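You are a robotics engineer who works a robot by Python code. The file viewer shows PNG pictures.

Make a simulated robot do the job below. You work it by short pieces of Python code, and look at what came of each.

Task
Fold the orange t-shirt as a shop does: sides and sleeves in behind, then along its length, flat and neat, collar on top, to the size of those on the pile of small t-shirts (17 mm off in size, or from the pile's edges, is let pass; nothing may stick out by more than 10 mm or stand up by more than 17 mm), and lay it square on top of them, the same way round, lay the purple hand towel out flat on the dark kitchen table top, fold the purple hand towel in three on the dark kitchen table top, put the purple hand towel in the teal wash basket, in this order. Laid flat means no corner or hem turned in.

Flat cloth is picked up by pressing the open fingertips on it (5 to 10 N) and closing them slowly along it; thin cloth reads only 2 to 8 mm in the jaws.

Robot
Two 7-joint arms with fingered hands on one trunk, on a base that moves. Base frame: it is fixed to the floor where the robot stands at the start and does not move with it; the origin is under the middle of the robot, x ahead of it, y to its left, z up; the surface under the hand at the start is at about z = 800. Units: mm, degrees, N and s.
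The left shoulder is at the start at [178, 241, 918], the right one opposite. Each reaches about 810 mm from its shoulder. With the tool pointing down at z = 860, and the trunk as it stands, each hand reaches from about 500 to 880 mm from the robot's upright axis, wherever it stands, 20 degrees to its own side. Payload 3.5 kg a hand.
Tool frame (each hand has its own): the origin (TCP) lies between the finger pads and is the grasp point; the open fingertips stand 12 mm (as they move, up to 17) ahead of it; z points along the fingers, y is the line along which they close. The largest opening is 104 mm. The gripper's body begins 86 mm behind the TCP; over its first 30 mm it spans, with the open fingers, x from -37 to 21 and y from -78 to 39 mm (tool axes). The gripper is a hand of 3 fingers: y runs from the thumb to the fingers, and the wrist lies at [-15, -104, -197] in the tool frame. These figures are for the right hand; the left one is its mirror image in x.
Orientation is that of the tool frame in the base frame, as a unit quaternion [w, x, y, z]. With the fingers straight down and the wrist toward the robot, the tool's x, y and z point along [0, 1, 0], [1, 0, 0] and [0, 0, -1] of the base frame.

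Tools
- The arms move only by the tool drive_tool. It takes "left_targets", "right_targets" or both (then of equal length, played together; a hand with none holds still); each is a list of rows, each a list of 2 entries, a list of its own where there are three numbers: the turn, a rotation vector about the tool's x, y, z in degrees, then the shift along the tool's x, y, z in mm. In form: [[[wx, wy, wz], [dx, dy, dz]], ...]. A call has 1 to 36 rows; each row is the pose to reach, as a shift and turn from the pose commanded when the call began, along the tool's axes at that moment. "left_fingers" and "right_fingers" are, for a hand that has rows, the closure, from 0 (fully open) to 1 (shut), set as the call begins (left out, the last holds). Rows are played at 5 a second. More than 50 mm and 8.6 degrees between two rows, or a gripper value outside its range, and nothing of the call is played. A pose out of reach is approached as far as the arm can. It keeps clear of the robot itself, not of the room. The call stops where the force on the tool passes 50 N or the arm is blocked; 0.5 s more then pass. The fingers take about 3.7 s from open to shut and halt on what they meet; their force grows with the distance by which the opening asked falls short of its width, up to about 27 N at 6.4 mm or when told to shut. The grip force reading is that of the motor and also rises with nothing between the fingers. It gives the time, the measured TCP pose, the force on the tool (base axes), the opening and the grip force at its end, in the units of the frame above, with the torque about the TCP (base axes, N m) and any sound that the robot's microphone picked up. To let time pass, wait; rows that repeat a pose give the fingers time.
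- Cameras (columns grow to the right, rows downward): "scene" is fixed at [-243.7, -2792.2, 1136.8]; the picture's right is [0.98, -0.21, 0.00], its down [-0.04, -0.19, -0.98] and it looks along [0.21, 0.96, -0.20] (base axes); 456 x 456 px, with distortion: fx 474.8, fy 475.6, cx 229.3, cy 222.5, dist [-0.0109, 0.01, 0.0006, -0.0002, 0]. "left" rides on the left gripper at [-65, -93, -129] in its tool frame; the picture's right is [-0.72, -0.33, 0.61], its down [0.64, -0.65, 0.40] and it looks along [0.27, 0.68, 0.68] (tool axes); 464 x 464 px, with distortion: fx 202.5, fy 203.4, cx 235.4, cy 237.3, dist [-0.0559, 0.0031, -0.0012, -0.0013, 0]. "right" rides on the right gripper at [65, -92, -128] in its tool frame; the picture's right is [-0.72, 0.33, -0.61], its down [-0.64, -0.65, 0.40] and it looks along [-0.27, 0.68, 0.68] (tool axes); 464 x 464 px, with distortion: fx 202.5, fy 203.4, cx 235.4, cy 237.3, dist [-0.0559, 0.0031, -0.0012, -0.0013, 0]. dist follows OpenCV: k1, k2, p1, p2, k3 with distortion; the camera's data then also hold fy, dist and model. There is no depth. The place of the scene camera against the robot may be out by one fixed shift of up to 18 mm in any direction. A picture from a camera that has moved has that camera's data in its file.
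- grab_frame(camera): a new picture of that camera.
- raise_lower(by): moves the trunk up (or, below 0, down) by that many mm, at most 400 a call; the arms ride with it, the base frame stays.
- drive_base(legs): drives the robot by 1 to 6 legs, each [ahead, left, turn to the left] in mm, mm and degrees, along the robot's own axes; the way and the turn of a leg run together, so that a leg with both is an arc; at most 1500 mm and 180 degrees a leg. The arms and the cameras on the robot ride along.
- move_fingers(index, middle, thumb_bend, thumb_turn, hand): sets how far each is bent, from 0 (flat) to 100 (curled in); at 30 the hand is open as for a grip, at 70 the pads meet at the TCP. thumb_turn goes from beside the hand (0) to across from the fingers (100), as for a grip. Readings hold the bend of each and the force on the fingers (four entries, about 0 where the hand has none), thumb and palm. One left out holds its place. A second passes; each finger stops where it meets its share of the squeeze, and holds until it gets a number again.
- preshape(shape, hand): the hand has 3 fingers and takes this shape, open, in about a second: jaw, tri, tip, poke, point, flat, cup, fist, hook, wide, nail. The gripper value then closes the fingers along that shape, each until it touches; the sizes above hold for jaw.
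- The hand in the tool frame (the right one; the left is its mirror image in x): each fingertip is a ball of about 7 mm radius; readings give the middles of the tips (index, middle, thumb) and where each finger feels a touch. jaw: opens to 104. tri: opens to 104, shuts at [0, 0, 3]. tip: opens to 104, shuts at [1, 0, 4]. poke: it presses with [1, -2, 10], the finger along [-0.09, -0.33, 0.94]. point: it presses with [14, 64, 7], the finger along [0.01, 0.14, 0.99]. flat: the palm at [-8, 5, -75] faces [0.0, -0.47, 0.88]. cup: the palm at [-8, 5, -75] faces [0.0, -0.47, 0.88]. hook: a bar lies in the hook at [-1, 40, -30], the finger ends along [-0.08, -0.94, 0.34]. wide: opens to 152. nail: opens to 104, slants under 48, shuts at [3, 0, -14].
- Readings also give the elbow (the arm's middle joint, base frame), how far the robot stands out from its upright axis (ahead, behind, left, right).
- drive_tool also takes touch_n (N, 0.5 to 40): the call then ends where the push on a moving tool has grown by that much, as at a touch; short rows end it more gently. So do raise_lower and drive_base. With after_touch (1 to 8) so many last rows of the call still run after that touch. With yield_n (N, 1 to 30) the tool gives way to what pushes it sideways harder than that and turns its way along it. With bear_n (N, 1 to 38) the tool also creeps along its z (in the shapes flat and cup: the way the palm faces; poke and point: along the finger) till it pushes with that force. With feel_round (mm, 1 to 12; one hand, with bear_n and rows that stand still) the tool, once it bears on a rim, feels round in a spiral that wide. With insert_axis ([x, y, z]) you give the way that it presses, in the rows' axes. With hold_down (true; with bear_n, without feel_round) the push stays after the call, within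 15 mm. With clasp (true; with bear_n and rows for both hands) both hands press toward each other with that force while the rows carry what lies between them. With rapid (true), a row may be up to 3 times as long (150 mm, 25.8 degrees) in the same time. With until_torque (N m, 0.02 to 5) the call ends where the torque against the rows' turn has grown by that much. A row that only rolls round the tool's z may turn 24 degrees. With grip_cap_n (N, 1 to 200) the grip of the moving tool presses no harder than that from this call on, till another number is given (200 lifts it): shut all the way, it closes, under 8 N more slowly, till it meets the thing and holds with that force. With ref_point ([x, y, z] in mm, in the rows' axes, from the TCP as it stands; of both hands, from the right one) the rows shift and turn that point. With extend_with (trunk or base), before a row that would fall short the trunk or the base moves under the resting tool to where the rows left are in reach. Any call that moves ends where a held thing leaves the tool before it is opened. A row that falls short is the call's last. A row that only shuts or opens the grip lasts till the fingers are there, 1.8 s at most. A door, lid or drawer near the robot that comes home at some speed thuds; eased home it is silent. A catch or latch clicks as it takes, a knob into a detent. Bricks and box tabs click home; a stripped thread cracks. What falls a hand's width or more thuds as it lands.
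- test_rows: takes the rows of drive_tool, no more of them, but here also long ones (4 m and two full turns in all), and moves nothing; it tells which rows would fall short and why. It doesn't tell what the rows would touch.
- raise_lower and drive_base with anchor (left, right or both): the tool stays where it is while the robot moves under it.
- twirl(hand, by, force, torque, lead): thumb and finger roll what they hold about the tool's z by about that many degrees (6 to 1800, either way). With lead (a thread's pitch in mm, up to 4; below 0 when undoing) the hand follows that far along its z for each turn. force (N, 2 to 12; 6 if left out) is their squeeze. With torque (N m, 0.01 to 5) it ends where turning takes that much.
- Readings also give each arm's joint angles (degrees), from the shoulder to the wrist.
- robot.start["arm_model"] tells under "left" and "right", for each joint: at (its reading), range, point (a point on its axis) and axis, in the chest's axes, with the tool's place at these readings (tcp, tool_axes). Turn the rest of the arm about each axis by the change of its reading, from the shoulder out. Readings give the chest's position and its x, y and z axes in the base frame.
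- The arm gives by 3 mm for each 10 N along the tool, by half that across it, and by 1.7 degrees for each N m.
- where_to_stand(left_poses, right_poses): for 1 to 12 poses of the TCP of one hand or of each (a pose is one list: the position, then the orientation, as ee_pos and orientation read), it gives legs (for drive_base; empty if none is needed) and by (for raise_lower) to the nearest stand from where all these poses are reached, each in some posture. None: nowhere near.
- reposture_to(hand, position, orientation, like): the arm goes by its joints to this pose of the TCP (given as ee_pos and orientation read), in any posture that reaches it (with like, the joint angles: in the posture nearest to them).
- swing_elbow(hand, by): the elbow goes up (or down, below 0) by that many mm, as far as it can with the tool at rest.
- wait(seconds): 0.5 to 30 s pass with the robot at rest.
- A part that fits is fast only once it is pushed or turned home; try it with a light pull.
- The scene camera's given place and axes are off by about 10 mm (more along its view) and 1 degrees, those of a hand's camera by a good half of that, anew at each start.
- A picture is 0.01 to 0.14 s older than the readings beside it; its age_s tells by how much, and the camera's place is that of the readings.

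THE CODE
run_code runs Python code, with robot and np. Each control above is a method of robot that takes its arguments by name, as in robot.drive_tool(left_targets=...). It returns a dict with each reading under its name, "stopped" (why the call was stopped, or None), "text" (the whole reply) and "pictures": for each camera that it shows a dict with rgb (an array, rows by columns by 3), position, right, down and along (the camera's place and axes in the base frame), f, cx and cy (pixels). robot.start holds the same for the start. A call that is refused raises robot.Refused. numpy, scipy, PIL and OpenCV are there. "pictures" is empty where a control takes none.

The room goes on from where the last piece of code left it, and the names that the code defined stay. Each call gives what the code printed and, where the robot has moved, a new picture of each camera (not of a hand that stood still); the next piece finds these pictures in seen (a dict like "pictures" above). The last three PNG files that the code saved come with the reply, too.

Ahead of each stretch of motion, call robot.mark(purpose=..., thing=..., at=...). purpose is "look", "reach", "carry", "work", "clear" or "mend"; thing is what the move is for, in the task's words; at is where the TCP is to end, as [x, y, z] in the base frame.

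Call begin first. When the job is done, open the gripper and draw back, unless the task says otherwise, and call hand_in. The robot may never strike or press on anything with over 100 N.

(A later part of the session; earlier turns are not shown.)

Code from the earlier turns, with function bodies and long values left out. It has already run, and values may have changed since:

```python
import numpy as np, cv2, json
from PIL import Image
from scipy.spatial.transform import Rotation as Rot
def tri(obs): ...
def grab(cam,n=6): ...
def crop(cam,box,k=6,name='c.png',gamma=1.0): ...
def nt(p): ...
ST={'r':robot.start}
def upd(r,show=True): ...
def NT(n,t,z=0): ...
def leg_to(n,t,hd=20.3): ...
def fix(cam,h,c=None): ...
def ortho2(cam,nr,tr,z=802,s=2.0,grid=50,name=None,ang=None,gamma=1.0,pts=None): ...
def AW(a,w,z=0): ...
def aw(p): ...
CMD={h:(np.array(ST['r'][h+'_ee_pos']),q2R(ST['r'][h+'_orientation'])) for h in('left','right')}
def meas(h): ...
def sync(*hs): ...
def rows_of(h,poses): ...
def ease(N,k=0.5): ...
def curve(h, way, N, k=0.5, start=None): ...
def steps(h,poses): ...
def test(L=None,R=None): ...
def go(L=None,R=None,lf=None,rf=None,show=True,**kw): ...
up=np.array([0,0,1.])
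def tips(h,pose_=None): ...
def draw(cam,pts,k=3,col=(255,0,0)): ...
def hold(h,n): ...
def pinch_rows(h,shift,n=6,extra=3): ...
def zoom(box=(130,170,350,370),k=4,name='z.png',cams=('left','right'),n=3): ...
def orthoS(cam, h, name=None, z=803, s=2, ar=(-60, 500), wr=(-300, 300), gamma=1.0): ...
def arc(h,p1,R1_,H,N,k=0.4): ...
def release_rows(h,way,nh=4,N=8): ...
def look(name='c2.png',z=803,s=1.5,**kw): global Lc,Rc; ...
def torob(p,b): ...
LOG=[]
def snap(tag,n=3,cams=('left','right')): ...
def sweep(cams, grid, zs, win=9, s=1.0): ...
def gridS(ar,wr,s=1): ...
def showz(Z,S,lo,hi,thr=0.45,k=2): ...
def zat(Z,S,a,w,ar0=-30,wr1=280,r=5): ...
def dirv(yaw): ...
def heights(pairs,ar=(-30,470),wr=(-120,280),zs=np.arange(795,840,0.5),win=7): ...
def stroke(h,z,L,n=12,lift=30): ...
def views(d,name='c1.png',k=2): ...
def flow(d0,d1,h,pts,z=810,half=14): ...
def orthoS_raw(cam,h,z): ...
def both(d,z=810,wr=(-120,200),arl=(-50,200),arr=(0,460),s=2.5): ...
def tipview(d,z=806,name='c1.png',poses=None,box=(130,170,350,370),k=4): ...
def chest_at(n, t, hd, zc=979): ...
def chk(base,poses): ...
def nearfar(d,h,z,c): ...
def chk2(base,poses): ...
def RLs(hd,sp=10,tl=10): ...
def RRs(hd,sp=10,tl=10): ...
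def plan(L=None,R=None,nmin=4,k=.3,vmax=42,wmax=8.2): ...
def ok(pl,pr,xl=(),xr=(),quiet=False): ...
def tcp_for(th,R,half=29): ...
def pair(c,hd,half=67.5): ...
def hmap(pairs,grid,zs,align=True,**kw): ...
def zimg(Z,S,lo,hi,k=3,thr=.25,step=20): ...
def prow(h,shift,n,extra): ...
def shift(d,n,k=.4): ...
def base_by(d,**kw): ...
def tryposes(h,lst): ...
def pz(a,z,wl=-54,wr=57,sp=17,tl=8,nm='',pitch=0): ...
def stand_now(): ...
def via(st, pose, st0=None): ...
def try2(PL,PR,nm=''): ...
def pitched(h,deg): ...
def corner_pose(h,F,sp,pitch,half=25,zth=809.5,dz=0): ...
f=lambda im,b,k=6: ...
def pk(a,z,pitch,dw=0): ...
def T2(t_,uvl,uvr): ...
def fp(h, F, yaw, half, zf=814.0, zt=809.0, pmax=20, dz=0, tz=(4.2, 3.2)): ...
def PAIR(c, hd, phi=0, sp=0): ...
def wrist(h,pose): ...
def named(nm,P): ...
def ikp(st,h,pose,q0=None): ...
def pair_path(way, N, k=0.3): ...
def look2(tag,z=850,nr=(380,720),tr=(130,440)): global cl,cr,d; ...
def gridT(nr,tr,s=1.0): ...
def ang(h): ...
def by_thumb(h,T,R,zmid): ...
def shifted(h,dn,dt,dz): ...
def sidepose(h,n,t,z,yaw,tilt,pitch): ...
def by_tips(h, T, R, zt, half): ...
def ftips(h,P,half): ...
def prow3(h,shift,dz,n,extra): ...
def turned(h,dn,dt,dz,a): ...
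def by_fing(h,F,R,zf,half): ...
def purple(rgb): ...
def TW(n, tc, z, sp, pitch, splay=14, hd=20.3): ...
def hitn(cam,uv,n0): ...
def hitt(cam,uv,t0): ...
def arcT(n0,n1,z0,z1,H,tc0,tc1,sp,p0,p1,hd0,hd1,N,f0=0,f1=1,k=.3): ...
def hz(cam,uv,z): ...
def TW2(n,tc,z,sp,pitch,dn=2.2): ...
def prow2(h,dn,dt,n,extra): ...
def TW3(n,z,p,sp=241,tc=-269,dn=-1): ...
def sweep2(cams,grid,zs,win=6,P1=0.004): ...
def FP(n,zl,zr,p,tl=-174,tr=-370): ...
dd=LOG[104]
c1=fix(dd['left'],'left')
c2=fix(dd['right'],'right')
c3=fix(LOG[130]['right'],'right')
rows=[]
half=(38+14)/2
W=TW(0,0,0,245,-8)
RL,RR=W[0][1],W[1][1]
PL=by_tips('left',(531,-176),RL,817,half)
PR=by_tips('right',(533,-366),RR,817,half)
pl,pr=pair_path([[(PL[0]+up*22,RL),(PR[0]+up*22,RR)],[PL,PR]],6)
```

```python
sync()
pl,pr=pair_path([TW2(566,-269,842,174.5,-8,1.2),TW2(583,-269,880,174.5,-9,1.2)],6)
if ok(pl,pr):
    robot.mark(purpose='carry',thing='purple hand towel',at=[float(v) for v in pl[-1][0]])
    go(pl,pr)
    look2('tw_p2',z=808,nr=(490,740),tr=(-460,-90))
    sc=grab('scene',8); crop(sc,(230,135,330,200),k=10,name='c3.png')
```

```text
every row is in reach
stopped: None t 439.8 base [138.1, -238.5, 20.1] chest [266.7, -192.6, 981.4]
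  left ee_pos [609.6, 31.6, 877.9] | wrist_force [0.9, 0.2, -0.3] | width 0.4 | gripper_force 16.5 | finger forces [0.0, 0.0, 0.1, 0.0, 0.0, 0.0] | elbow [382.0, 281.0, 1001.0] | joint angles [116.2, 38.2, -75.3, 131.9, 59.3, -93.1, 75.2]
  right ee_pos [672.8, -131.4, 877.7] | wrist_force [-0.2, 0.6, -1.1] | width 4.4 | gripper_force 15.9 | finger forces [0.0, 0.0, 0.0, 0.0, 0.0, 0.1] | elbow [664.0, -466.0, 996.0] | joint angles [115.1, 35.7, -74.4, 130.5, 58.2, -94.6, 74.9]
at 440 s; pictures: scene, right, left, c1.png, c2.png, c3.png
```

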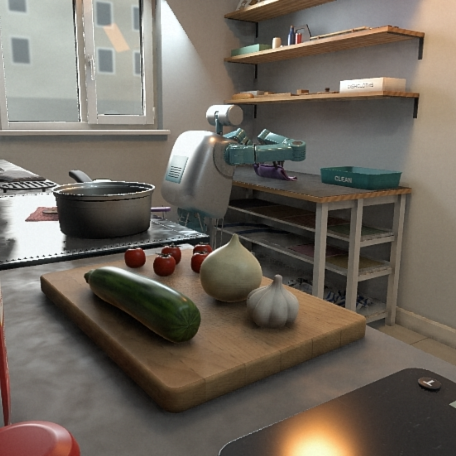

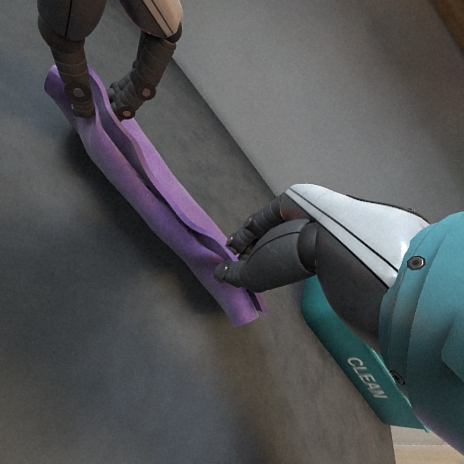

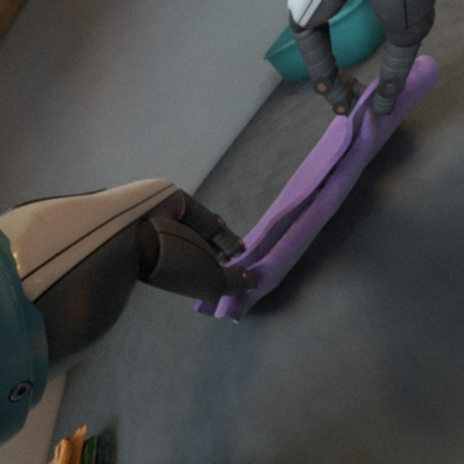

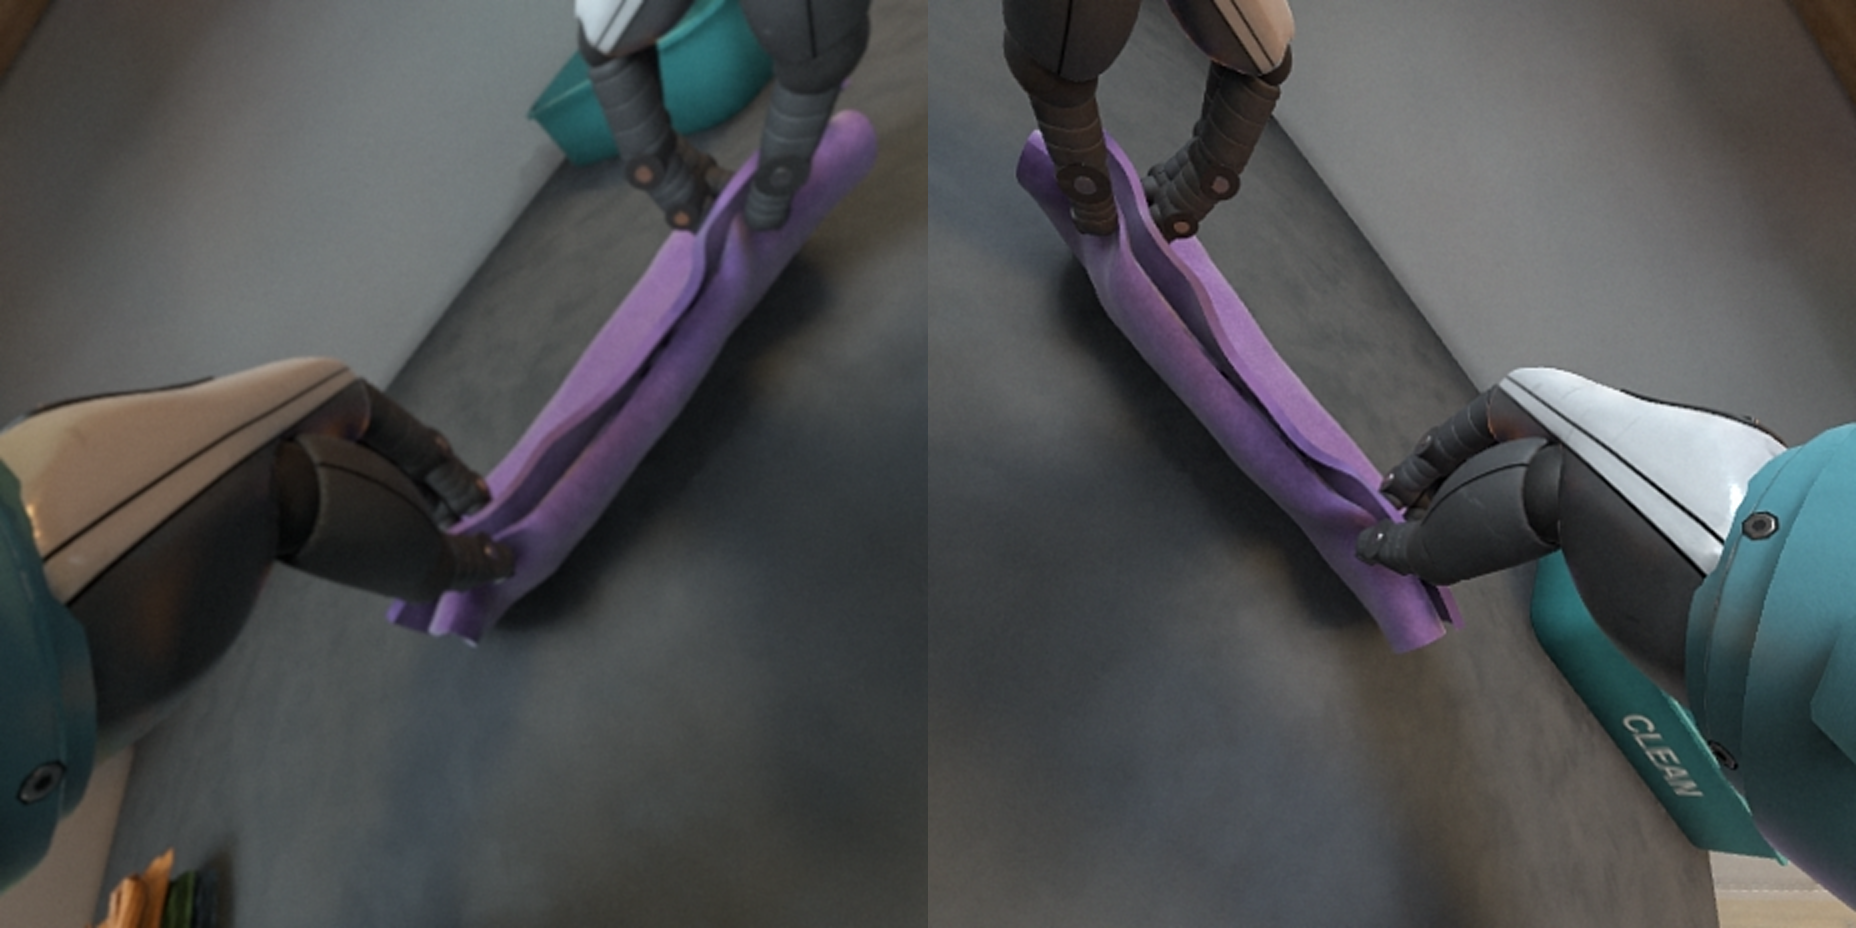

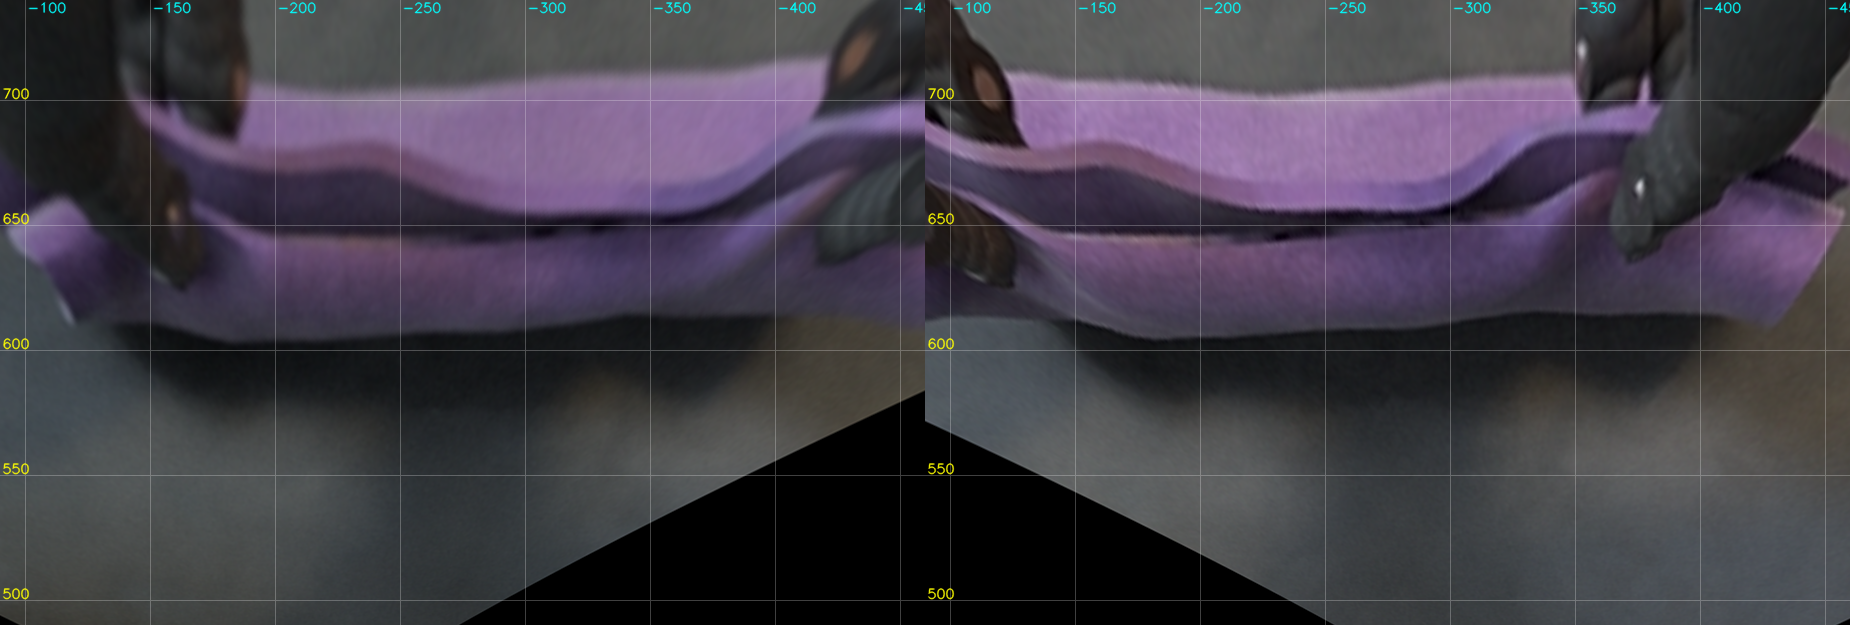

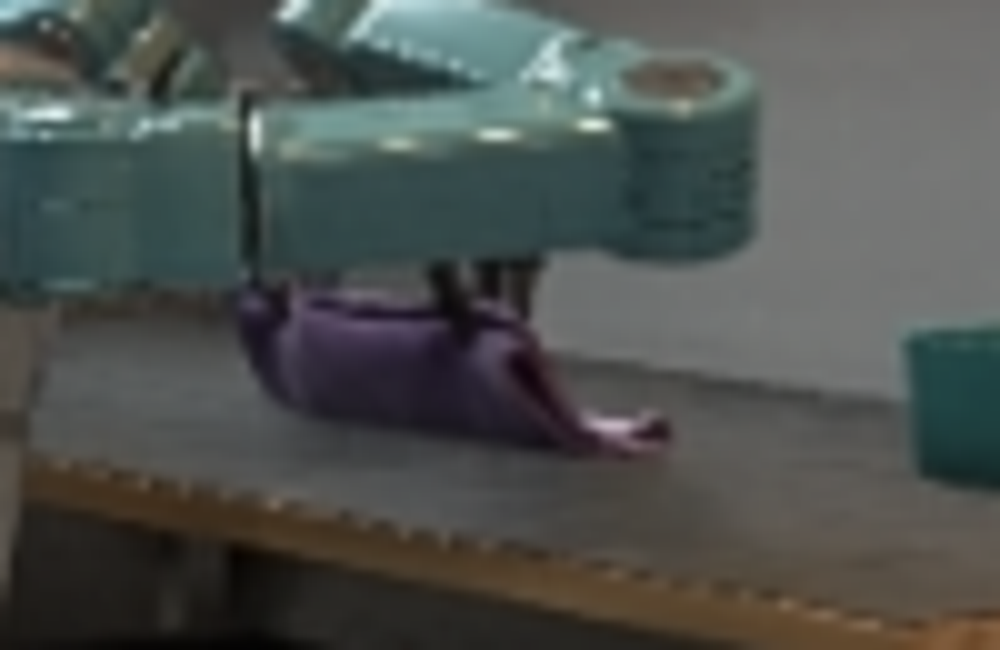

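```python
S3=(92,-734,20.3)
for (n,z,p) in[(783,1065,-12),(790,960,-12),(830,915,-15),(880,870,-18),(928,835,-20),(935,835,-25),(900,920,-20)]:
    W=TW(n,-734,z,174.5,p)
    o=[ikp(S3,h,W[i],q0=np.array([115,25,-75,70,60,-75,35.])) for i,h in enumerate(('left','right'))]
    print((n,z,p),[float(round(a[0],1)) for a in o],np.round(o[0][1]),np.round(o[1][2]),np.round(nt(wrist('left',W[0]))))
pl,pr=pair_path([TW2(625,-269,930,174.5,-10,1),TW2(690,-270,985,174.5,-11,.5),TW2(728,-271,1062,174.5,-12,0)],12)
print(steps('left',pl))
if ok(pl,pr):
    robot.mark(purpose='carry',thing='purple hand towel',at=[float(v) for v in pl[-1][0]])
    go(pl,pr)
    look2('tw_p3',z=882,nr=(600,1030),tr=(-600,-90))
    sc=grab('scene',8); crop(sc,(230,80,410,200),k=7,name='c3.png')
```

```text
(783, 1065, -12) [0.0, 0.0] [129.  19. -61.  75.  62. -91.  36.] [  523. -1047.  1069.] [ 647. -607. 1237.]
(790, 960, -12) [0.0, 0.0] [120.  26. -70.  89.  59. -82.  46.] [  524. -1083.  1020.] [ 654. -607. 1132.]
(830, 915, -15) [0.0, 0.0] [115.  25. -74.  85.  53. -73.  45.] [  529. -1078.   995.] [ 685. -607. 1080.]
(880, 870, -18) [0.0, 0.0] [110.  21. -76.  74.  47. -62.  42.] [  536. -1059.   970.] [ 727. -607. 1027.]
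(928, 835, -20) [0.0, 0.0] [107.  15. -76.  58.  45. -51.  36.] [  544. -1024.   953.] [ 769. -607.  987.]
(935, 835, -25) [0.0, 0.0] [106.  16. -78.  61.  38. -48.  42.] [  542. -1031.   947.] [ 764. -607.  972.]
(900, 920, -20) [0.0, 0.0] [115.  18. -75.  66.  51. -61.  37.] [  540. -1041.   997.] [ 741. -607. 1072.]
(np.float64(23.65052660826143), np.float64(0.29772046554297144))
every row is in reach
stopped: None t 442.9 base [138.1, -238.5, 20.1] chest [266.6, -192.6, 981.8]
  left ee_pos [748.5, 80.3, 1058.9] | wrist_force [0.1, -0.1, 0.1] | width 0.4 | gripper_force 15.2 | finger forces [0.1, 0.0, 0.0, 0.0, 0.1, 0.1] | elbow [420.0, 217.0, 1085.0] | joint angles [132.2, 22.5, -69.3, 79.4, 68.8, -87.5, 40.1]
  right ee_pos [808.9, -82.3, 1058.9] | wrist_force [-0.5, 0.5, -1.4] | width 4.4 | gripper_force 16.2 | finger forces [0.1, 0.0, 0.0, 0.0, 0.1, 0.1] | elbow [649.0, -398.0, 1084.0] | joint angles [131.7, 21.3, -68.6, 79.1, 67.4, -88.1, 40.3]
at 445 s; pictures: scene, right, left, c1.png, c3.png
```

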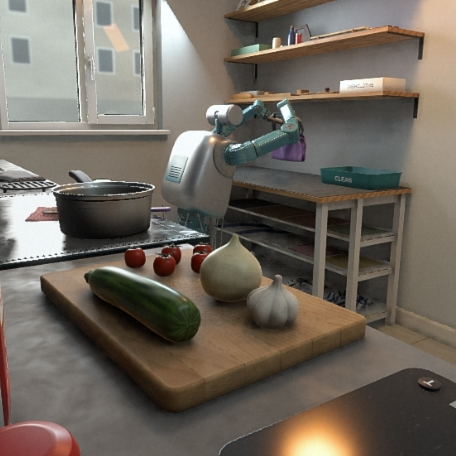

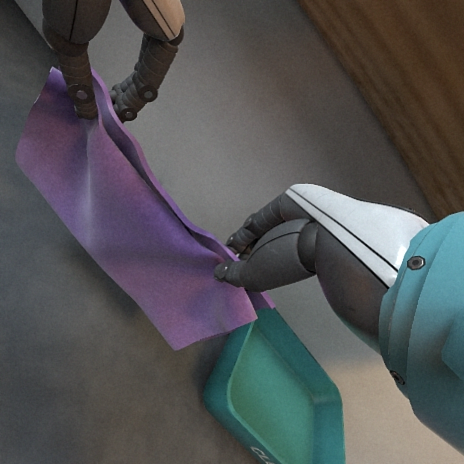

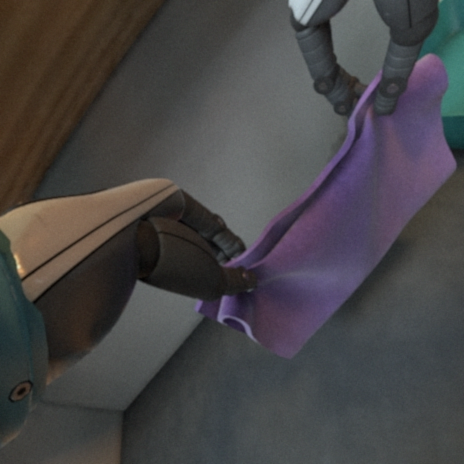

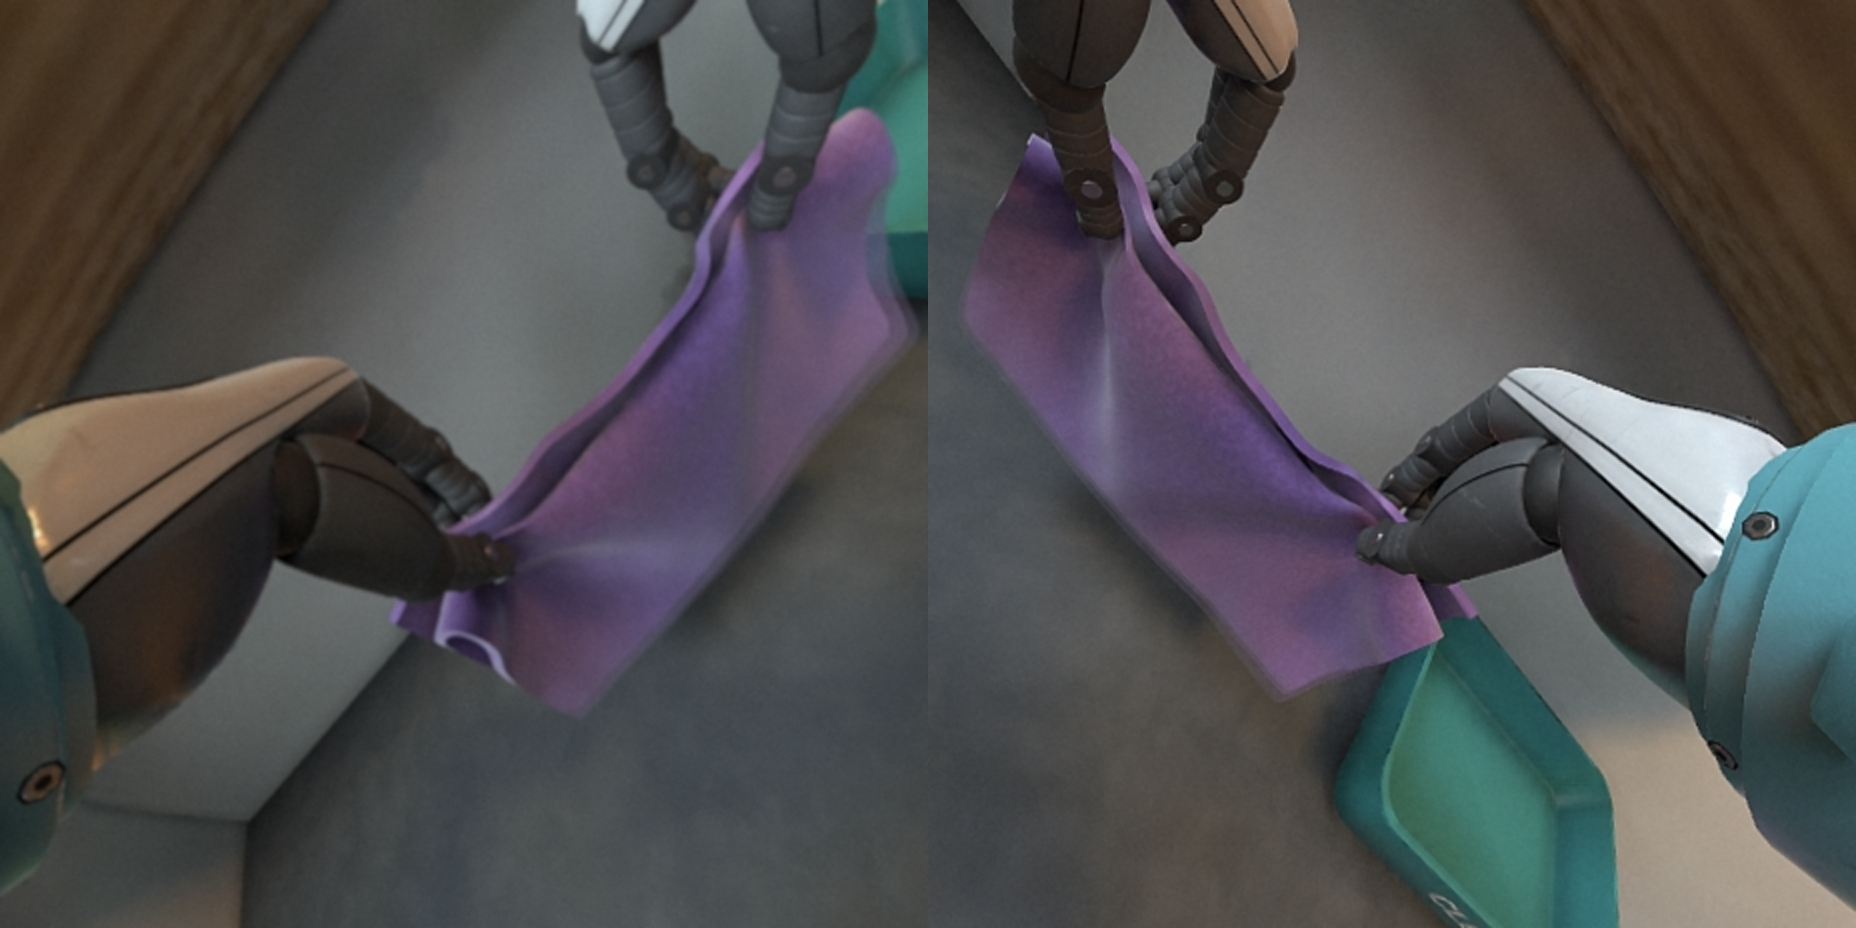

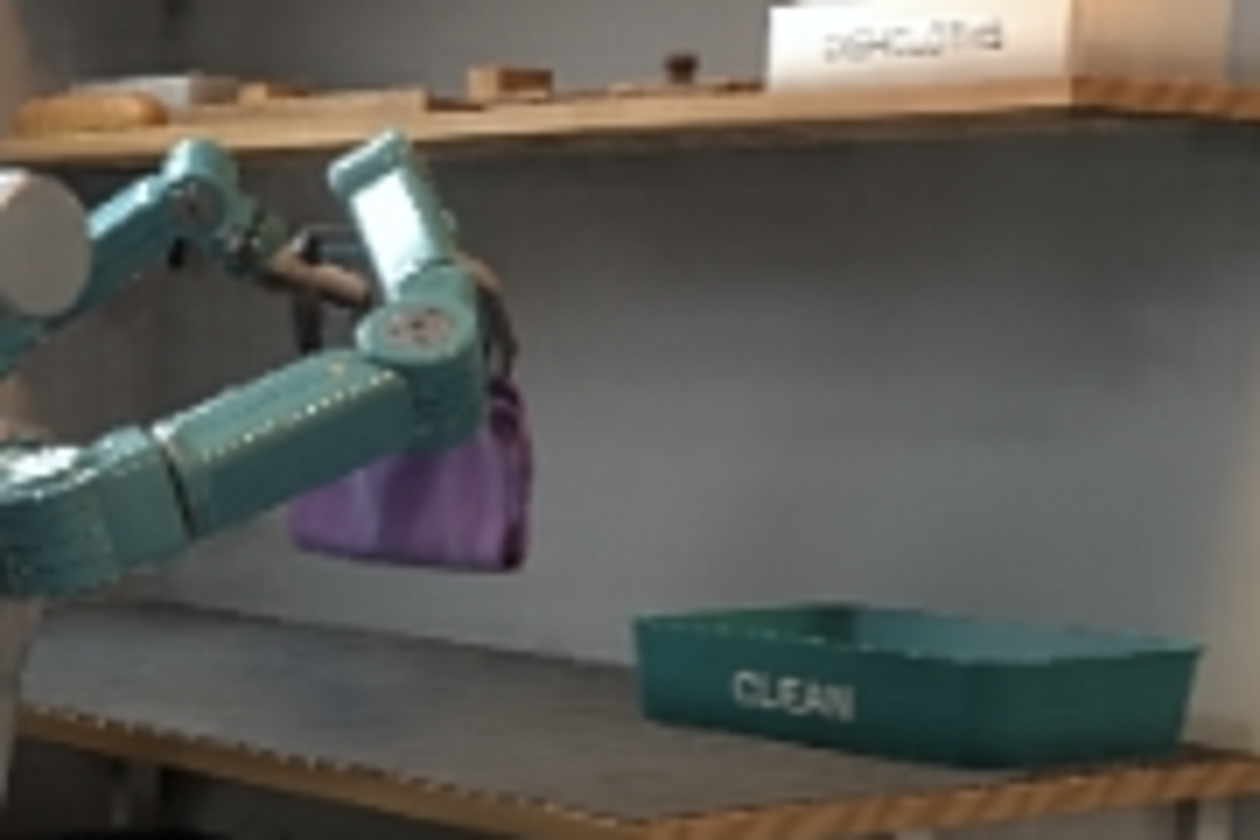

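```python
d=snap('tw_p3b',1); cl=fix(d['left'],'left');cr=fix(d['right'],'right'); views(d)
c1=fix(LOG[-2]['left'],'left'); c2=fix(LOG[-2]['right'],'right')
for a,b in(((290,356),(17.5,157)),((452,167),(177,348))):
    p,e=tri([(c1,a),(c2,b)]); print(np.round(nt(p)),e)
# back edge of the shelf's underside at the wall
for c,uvs in((c1,[(165,2),(100,80),(38,192)]),(c2,[(298,2),(370,95),(430,205)])):
    print([np.round(hitn(c,uv,1050)) for uv in uvs])
print({h:np.round(nt(wrist(h,meas(h)))) for h in CMD}, ST['r']['stands out'])
```

```text
[ 721. -131.  935.] [array([-0.9, -1.2]), array([-1.6,  0.4])]
[ 729. -414.  919.] [array([-0.6, -0.3]), array([-0.4,  0.4])]
[array([1050., -412., 1271.]), array([1050., -248., 1279.]), array([1050.,  -28., 1268.])]
[array([1050., -115., 1273.]), array([1050., -310., 1281.]), array([1050., -538., 1274.])]
{'left': array([ 595., -145., 1232.]), 'right': array([ 594., -396., 1232.])} [730.0, 240.0, 410.0, 400.0]
at 445 s; pictures: c1.png
```

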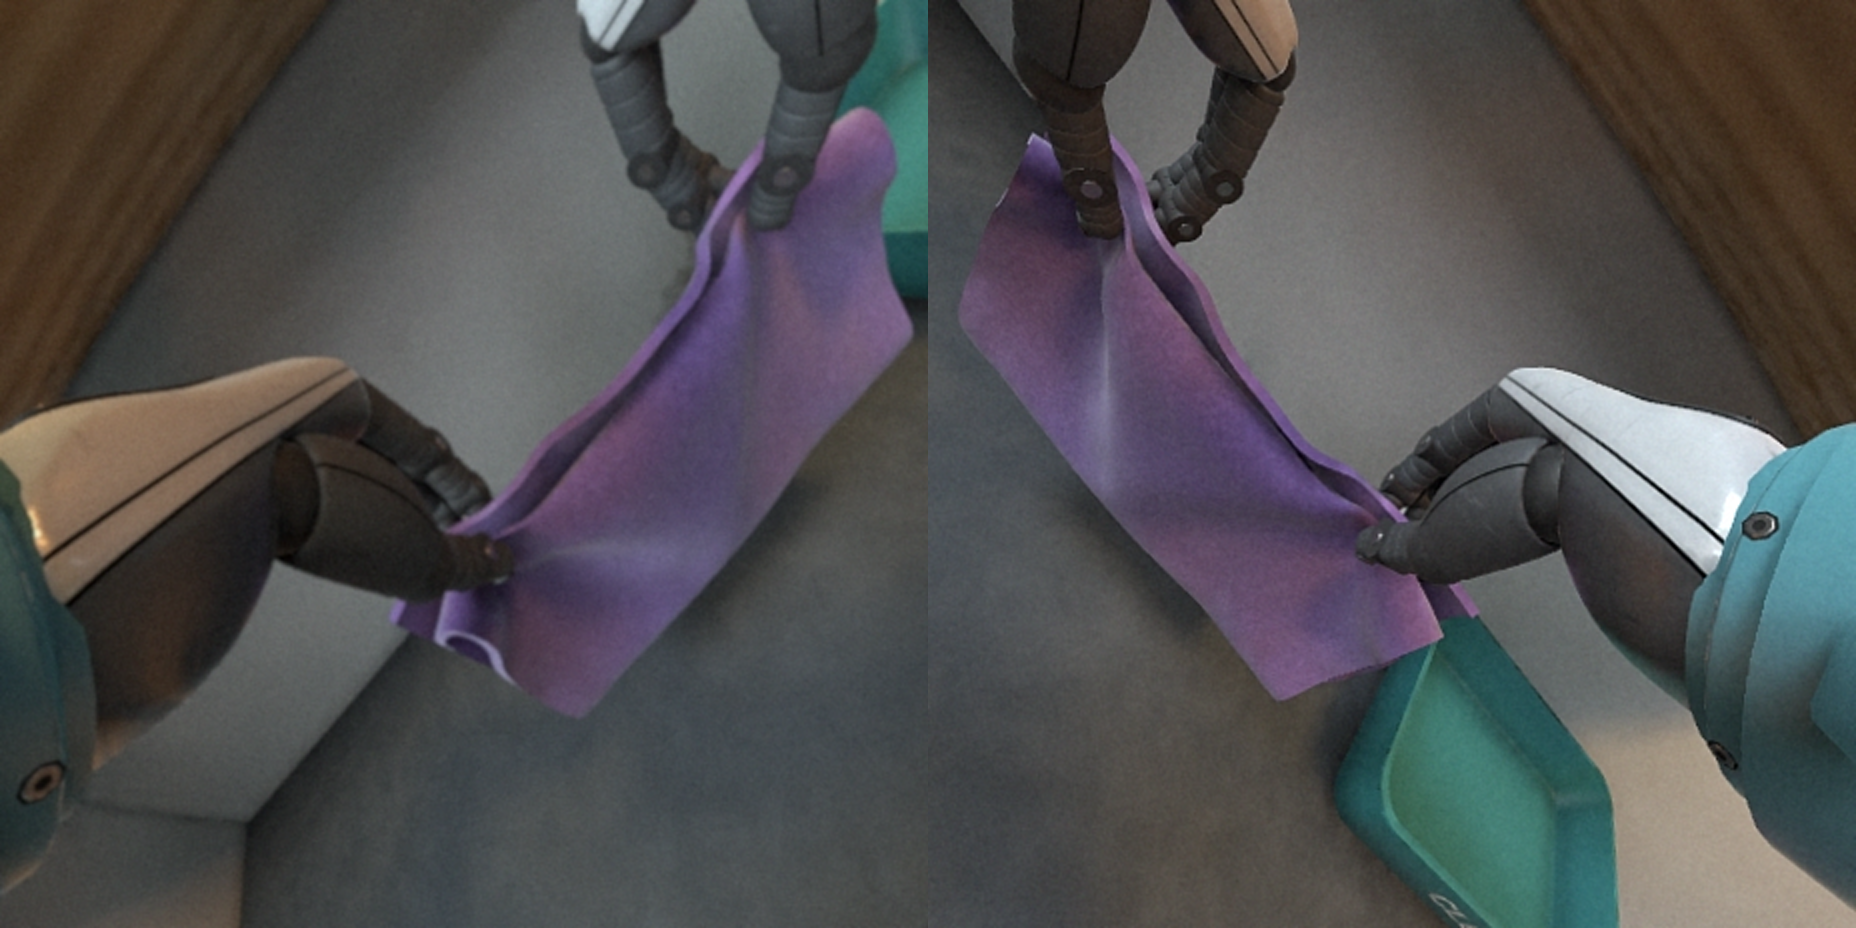

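```python
c2=fix(LOG[104]['right'],'right')
print([hz(c2,uv,0) for uv in((366,410),(352,385),(285,320),(358,460))])
S3=(92,-735,20.3)
leg=leg_to(*S3); print(leg)
st=stand_now()
Wn=[(NT(S3[0],S3[1])+Rot.from_euler('z',S3[2]-st[2],degrees=True).as_matrix()@(CMD[h][0]-NT(st[0],st[1]))) for h in('left','right')]
print([np.round(nt(w)) for w in Wn])
```

```text
[array([  986.7, -2810.2,     0. ]), array([ 1057. , -2547.5,     0. ]), array([ 1033.8, -1671.2,     0. ]), array([  641.8, -2859. ,     0. ])]
[46.03043361246317, -463.3222783384444, 0.1999999999999993]
[array([ 773., -645., 1062.]), array([ 774., -819., 1062.])]
at 445 s; pictures: none, as the robot has not moved
```

```python
robot.mark(purpose='carry',thing='purple hand towel',at=[float(v) for v in Wn[0]])
r=upd(robot.drive_base(legs=[leg])); sync(); st=stand_now(); print(st)
d=snap('tw_b0',1); cl=fix(d['left'],'left');cr=fix(d['right'],'right'); views(d)
a=ortho2(cl,(700,1030),(-960,-510),z=882,s=2); b=ortho2(cr,(700,1030),(-960,-510),z=882,s=2)
Image.fromarray(np.hstack([a,b])).save('c2.png')
print({h:np.round(nt(meas(h)[0]),1) for h in CMD})
```

```text
stopped: None t 447.6 base [352.4, -667.9, 20.9] chest [476.0, -622.1, 981.8]
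  left ee_pos [954.9, -343.4, 1059.2] | wrist_force [0.8, 0.3, 0.8] | width 0.4 | gripper_force 15.7 | finger forces [0.0, 0.0, 0.0, 0.0, 0.0, 0.0] | elbow [625.0, -211.0, 1085.0] | joint angles [132.2, 22.6, -69.3, 79.5, 68.7, -87.5, 40.1]
  right ee_pos [1017.4, -506.2, 1059.1] | wrist_force [0.1, 0.8, -0.9] | width 4.4 | gripper_force 16.0 | finger forces [0.0, 0.0, 0.0, 0.1, 0.2, 0.1] | elbow [861.0, -824.0, 1083.0] | joint angles [131.7, 21.3, -68.5, 79.1, 67.3, -88.1, 40.3]
(np.float64(98.79373887145513), np.float64(-748.6761430417017), 20.9)
{'left': array([ 776.5, -653.4, 1059.2]), 'right': array([ 778.6, -827.7, 1059.1])}
at 448 s; pictures: scene, right, left, c1.png, c2.png
```

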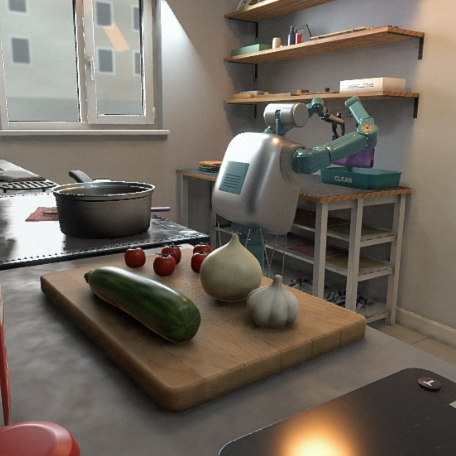

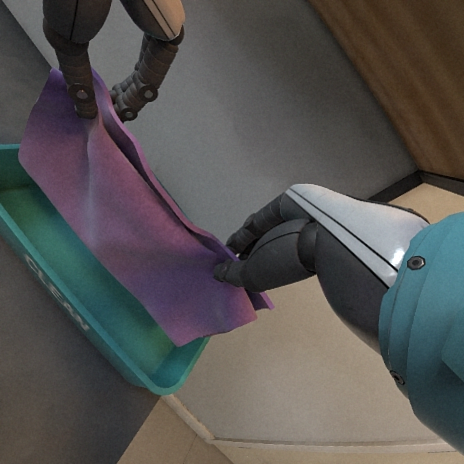

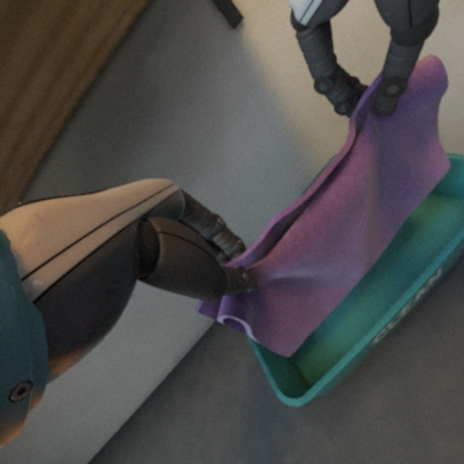

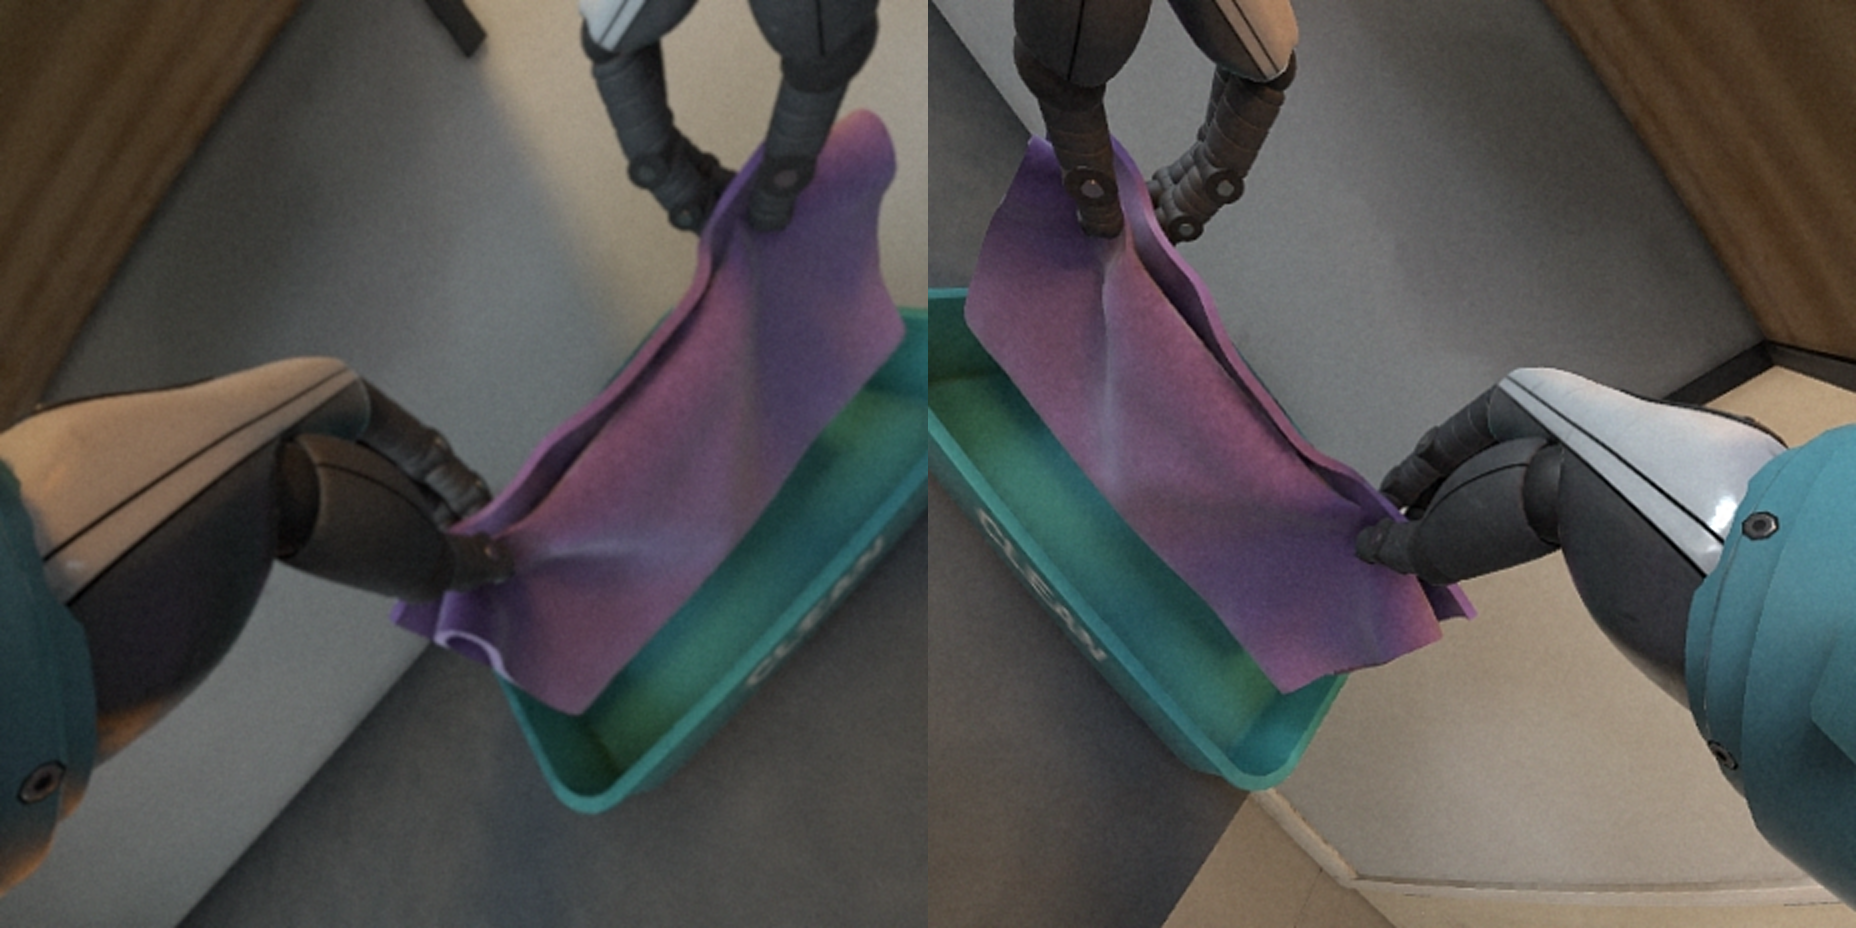

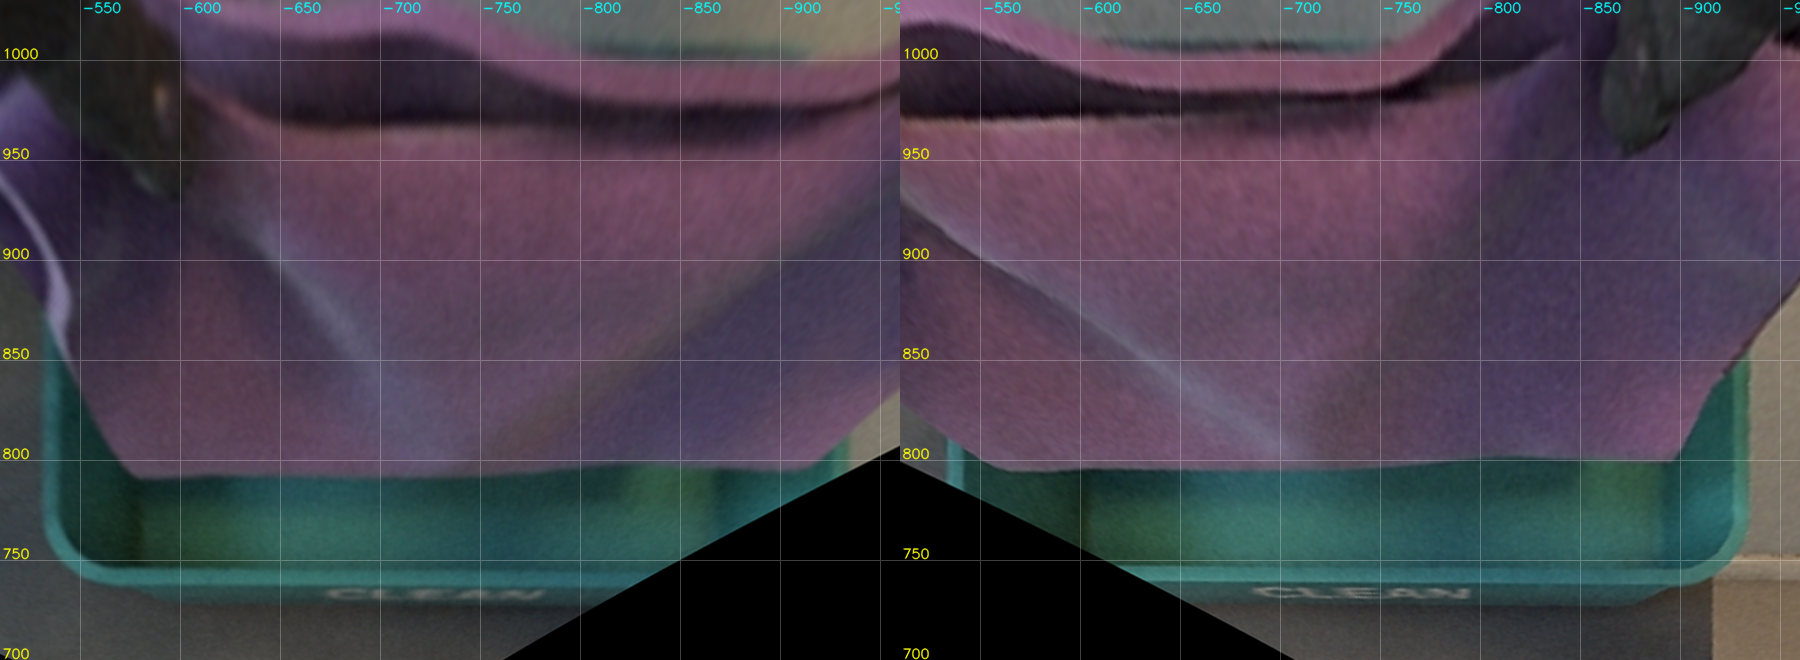

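```python
tc=-732.5; sp=174.5
way=[TW2(783,-736,1015,sp,-12,0.5),TW2(788,tc,968,sp,-12,0),TW2(801,tc,942,sp,-13,0),TW2(833,tc,922,sp,-14,0),TW2(869,tc,894,sp,-16,0),TW2(902,tc,863,sp,-18,0),TW2(925,tc,838,sp,-19,0)]
pl,pr=pair_path(way,18)
print([tuple(np.round(nt(p[0])).astype(int).tolist()) for p in pl]); print(steps('left',pl))
if ok(pl,pr):
    robot.mark(purpose='carry',thing='purple hand towel',at=[float(v) for v in pl[-1][0]])
    go(pl,pr)
    look2('tw_b1',z=815,nr=(730,1010),tr=(-930,-540))
```

```text
[(778, -652, 1048), (780, -651, 1035), (782, -649, 1021), (784, -648, 1006), (785, -647, 989), (787, -646, 972), (792, -645, 955), (802, -645, 941), (817, -645, 931), (834, -645, 921), (849, -645, 910), (863, -645, 899), (876, -645, 888), (888, -645, 877), (899, -645, 866), (908, -645, 856), (917, -645, 847), (925, -645, 838)]
(np.float64(19.074974902929355), np.float64(0.7987559397265289))
every row is in reach
stopped: None t 452.0 base [352.6, -668.2, 20.9] chest [475.8, -622.4, 982.5]
  left ee_pos [1091.1, -284.8, 837.4] | wrist_force [0.1, -0.1, 2.4] | width 0.0 | gripper_force 16.2 | finger forces [0.0, 0.0, 0.0, 0.1, 0.0, 0.1] | elbow [662.0, -227.0, 962.0] | joint angles [108.2, 17.3, -78.9, 60.2, 48.4, -51.0, 36.4]
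  right ee_pos [1151.4, -448.8, 837.7] | wrist_force [-1.5, 0.2, -0.3] | width 4.4 | gripper_force 16.9 | finger forces [0.0, 0.0, 0.1, 0.1, 0.0, 0.0] | elbow [875.0, -779.0, 963.0] | joint angles [108.4, 14.4, -79.4, 59.4, 46.0, -52.6, 39.9]
at 452 s; pictures: scene, right, left, c1.png, c2.png
```

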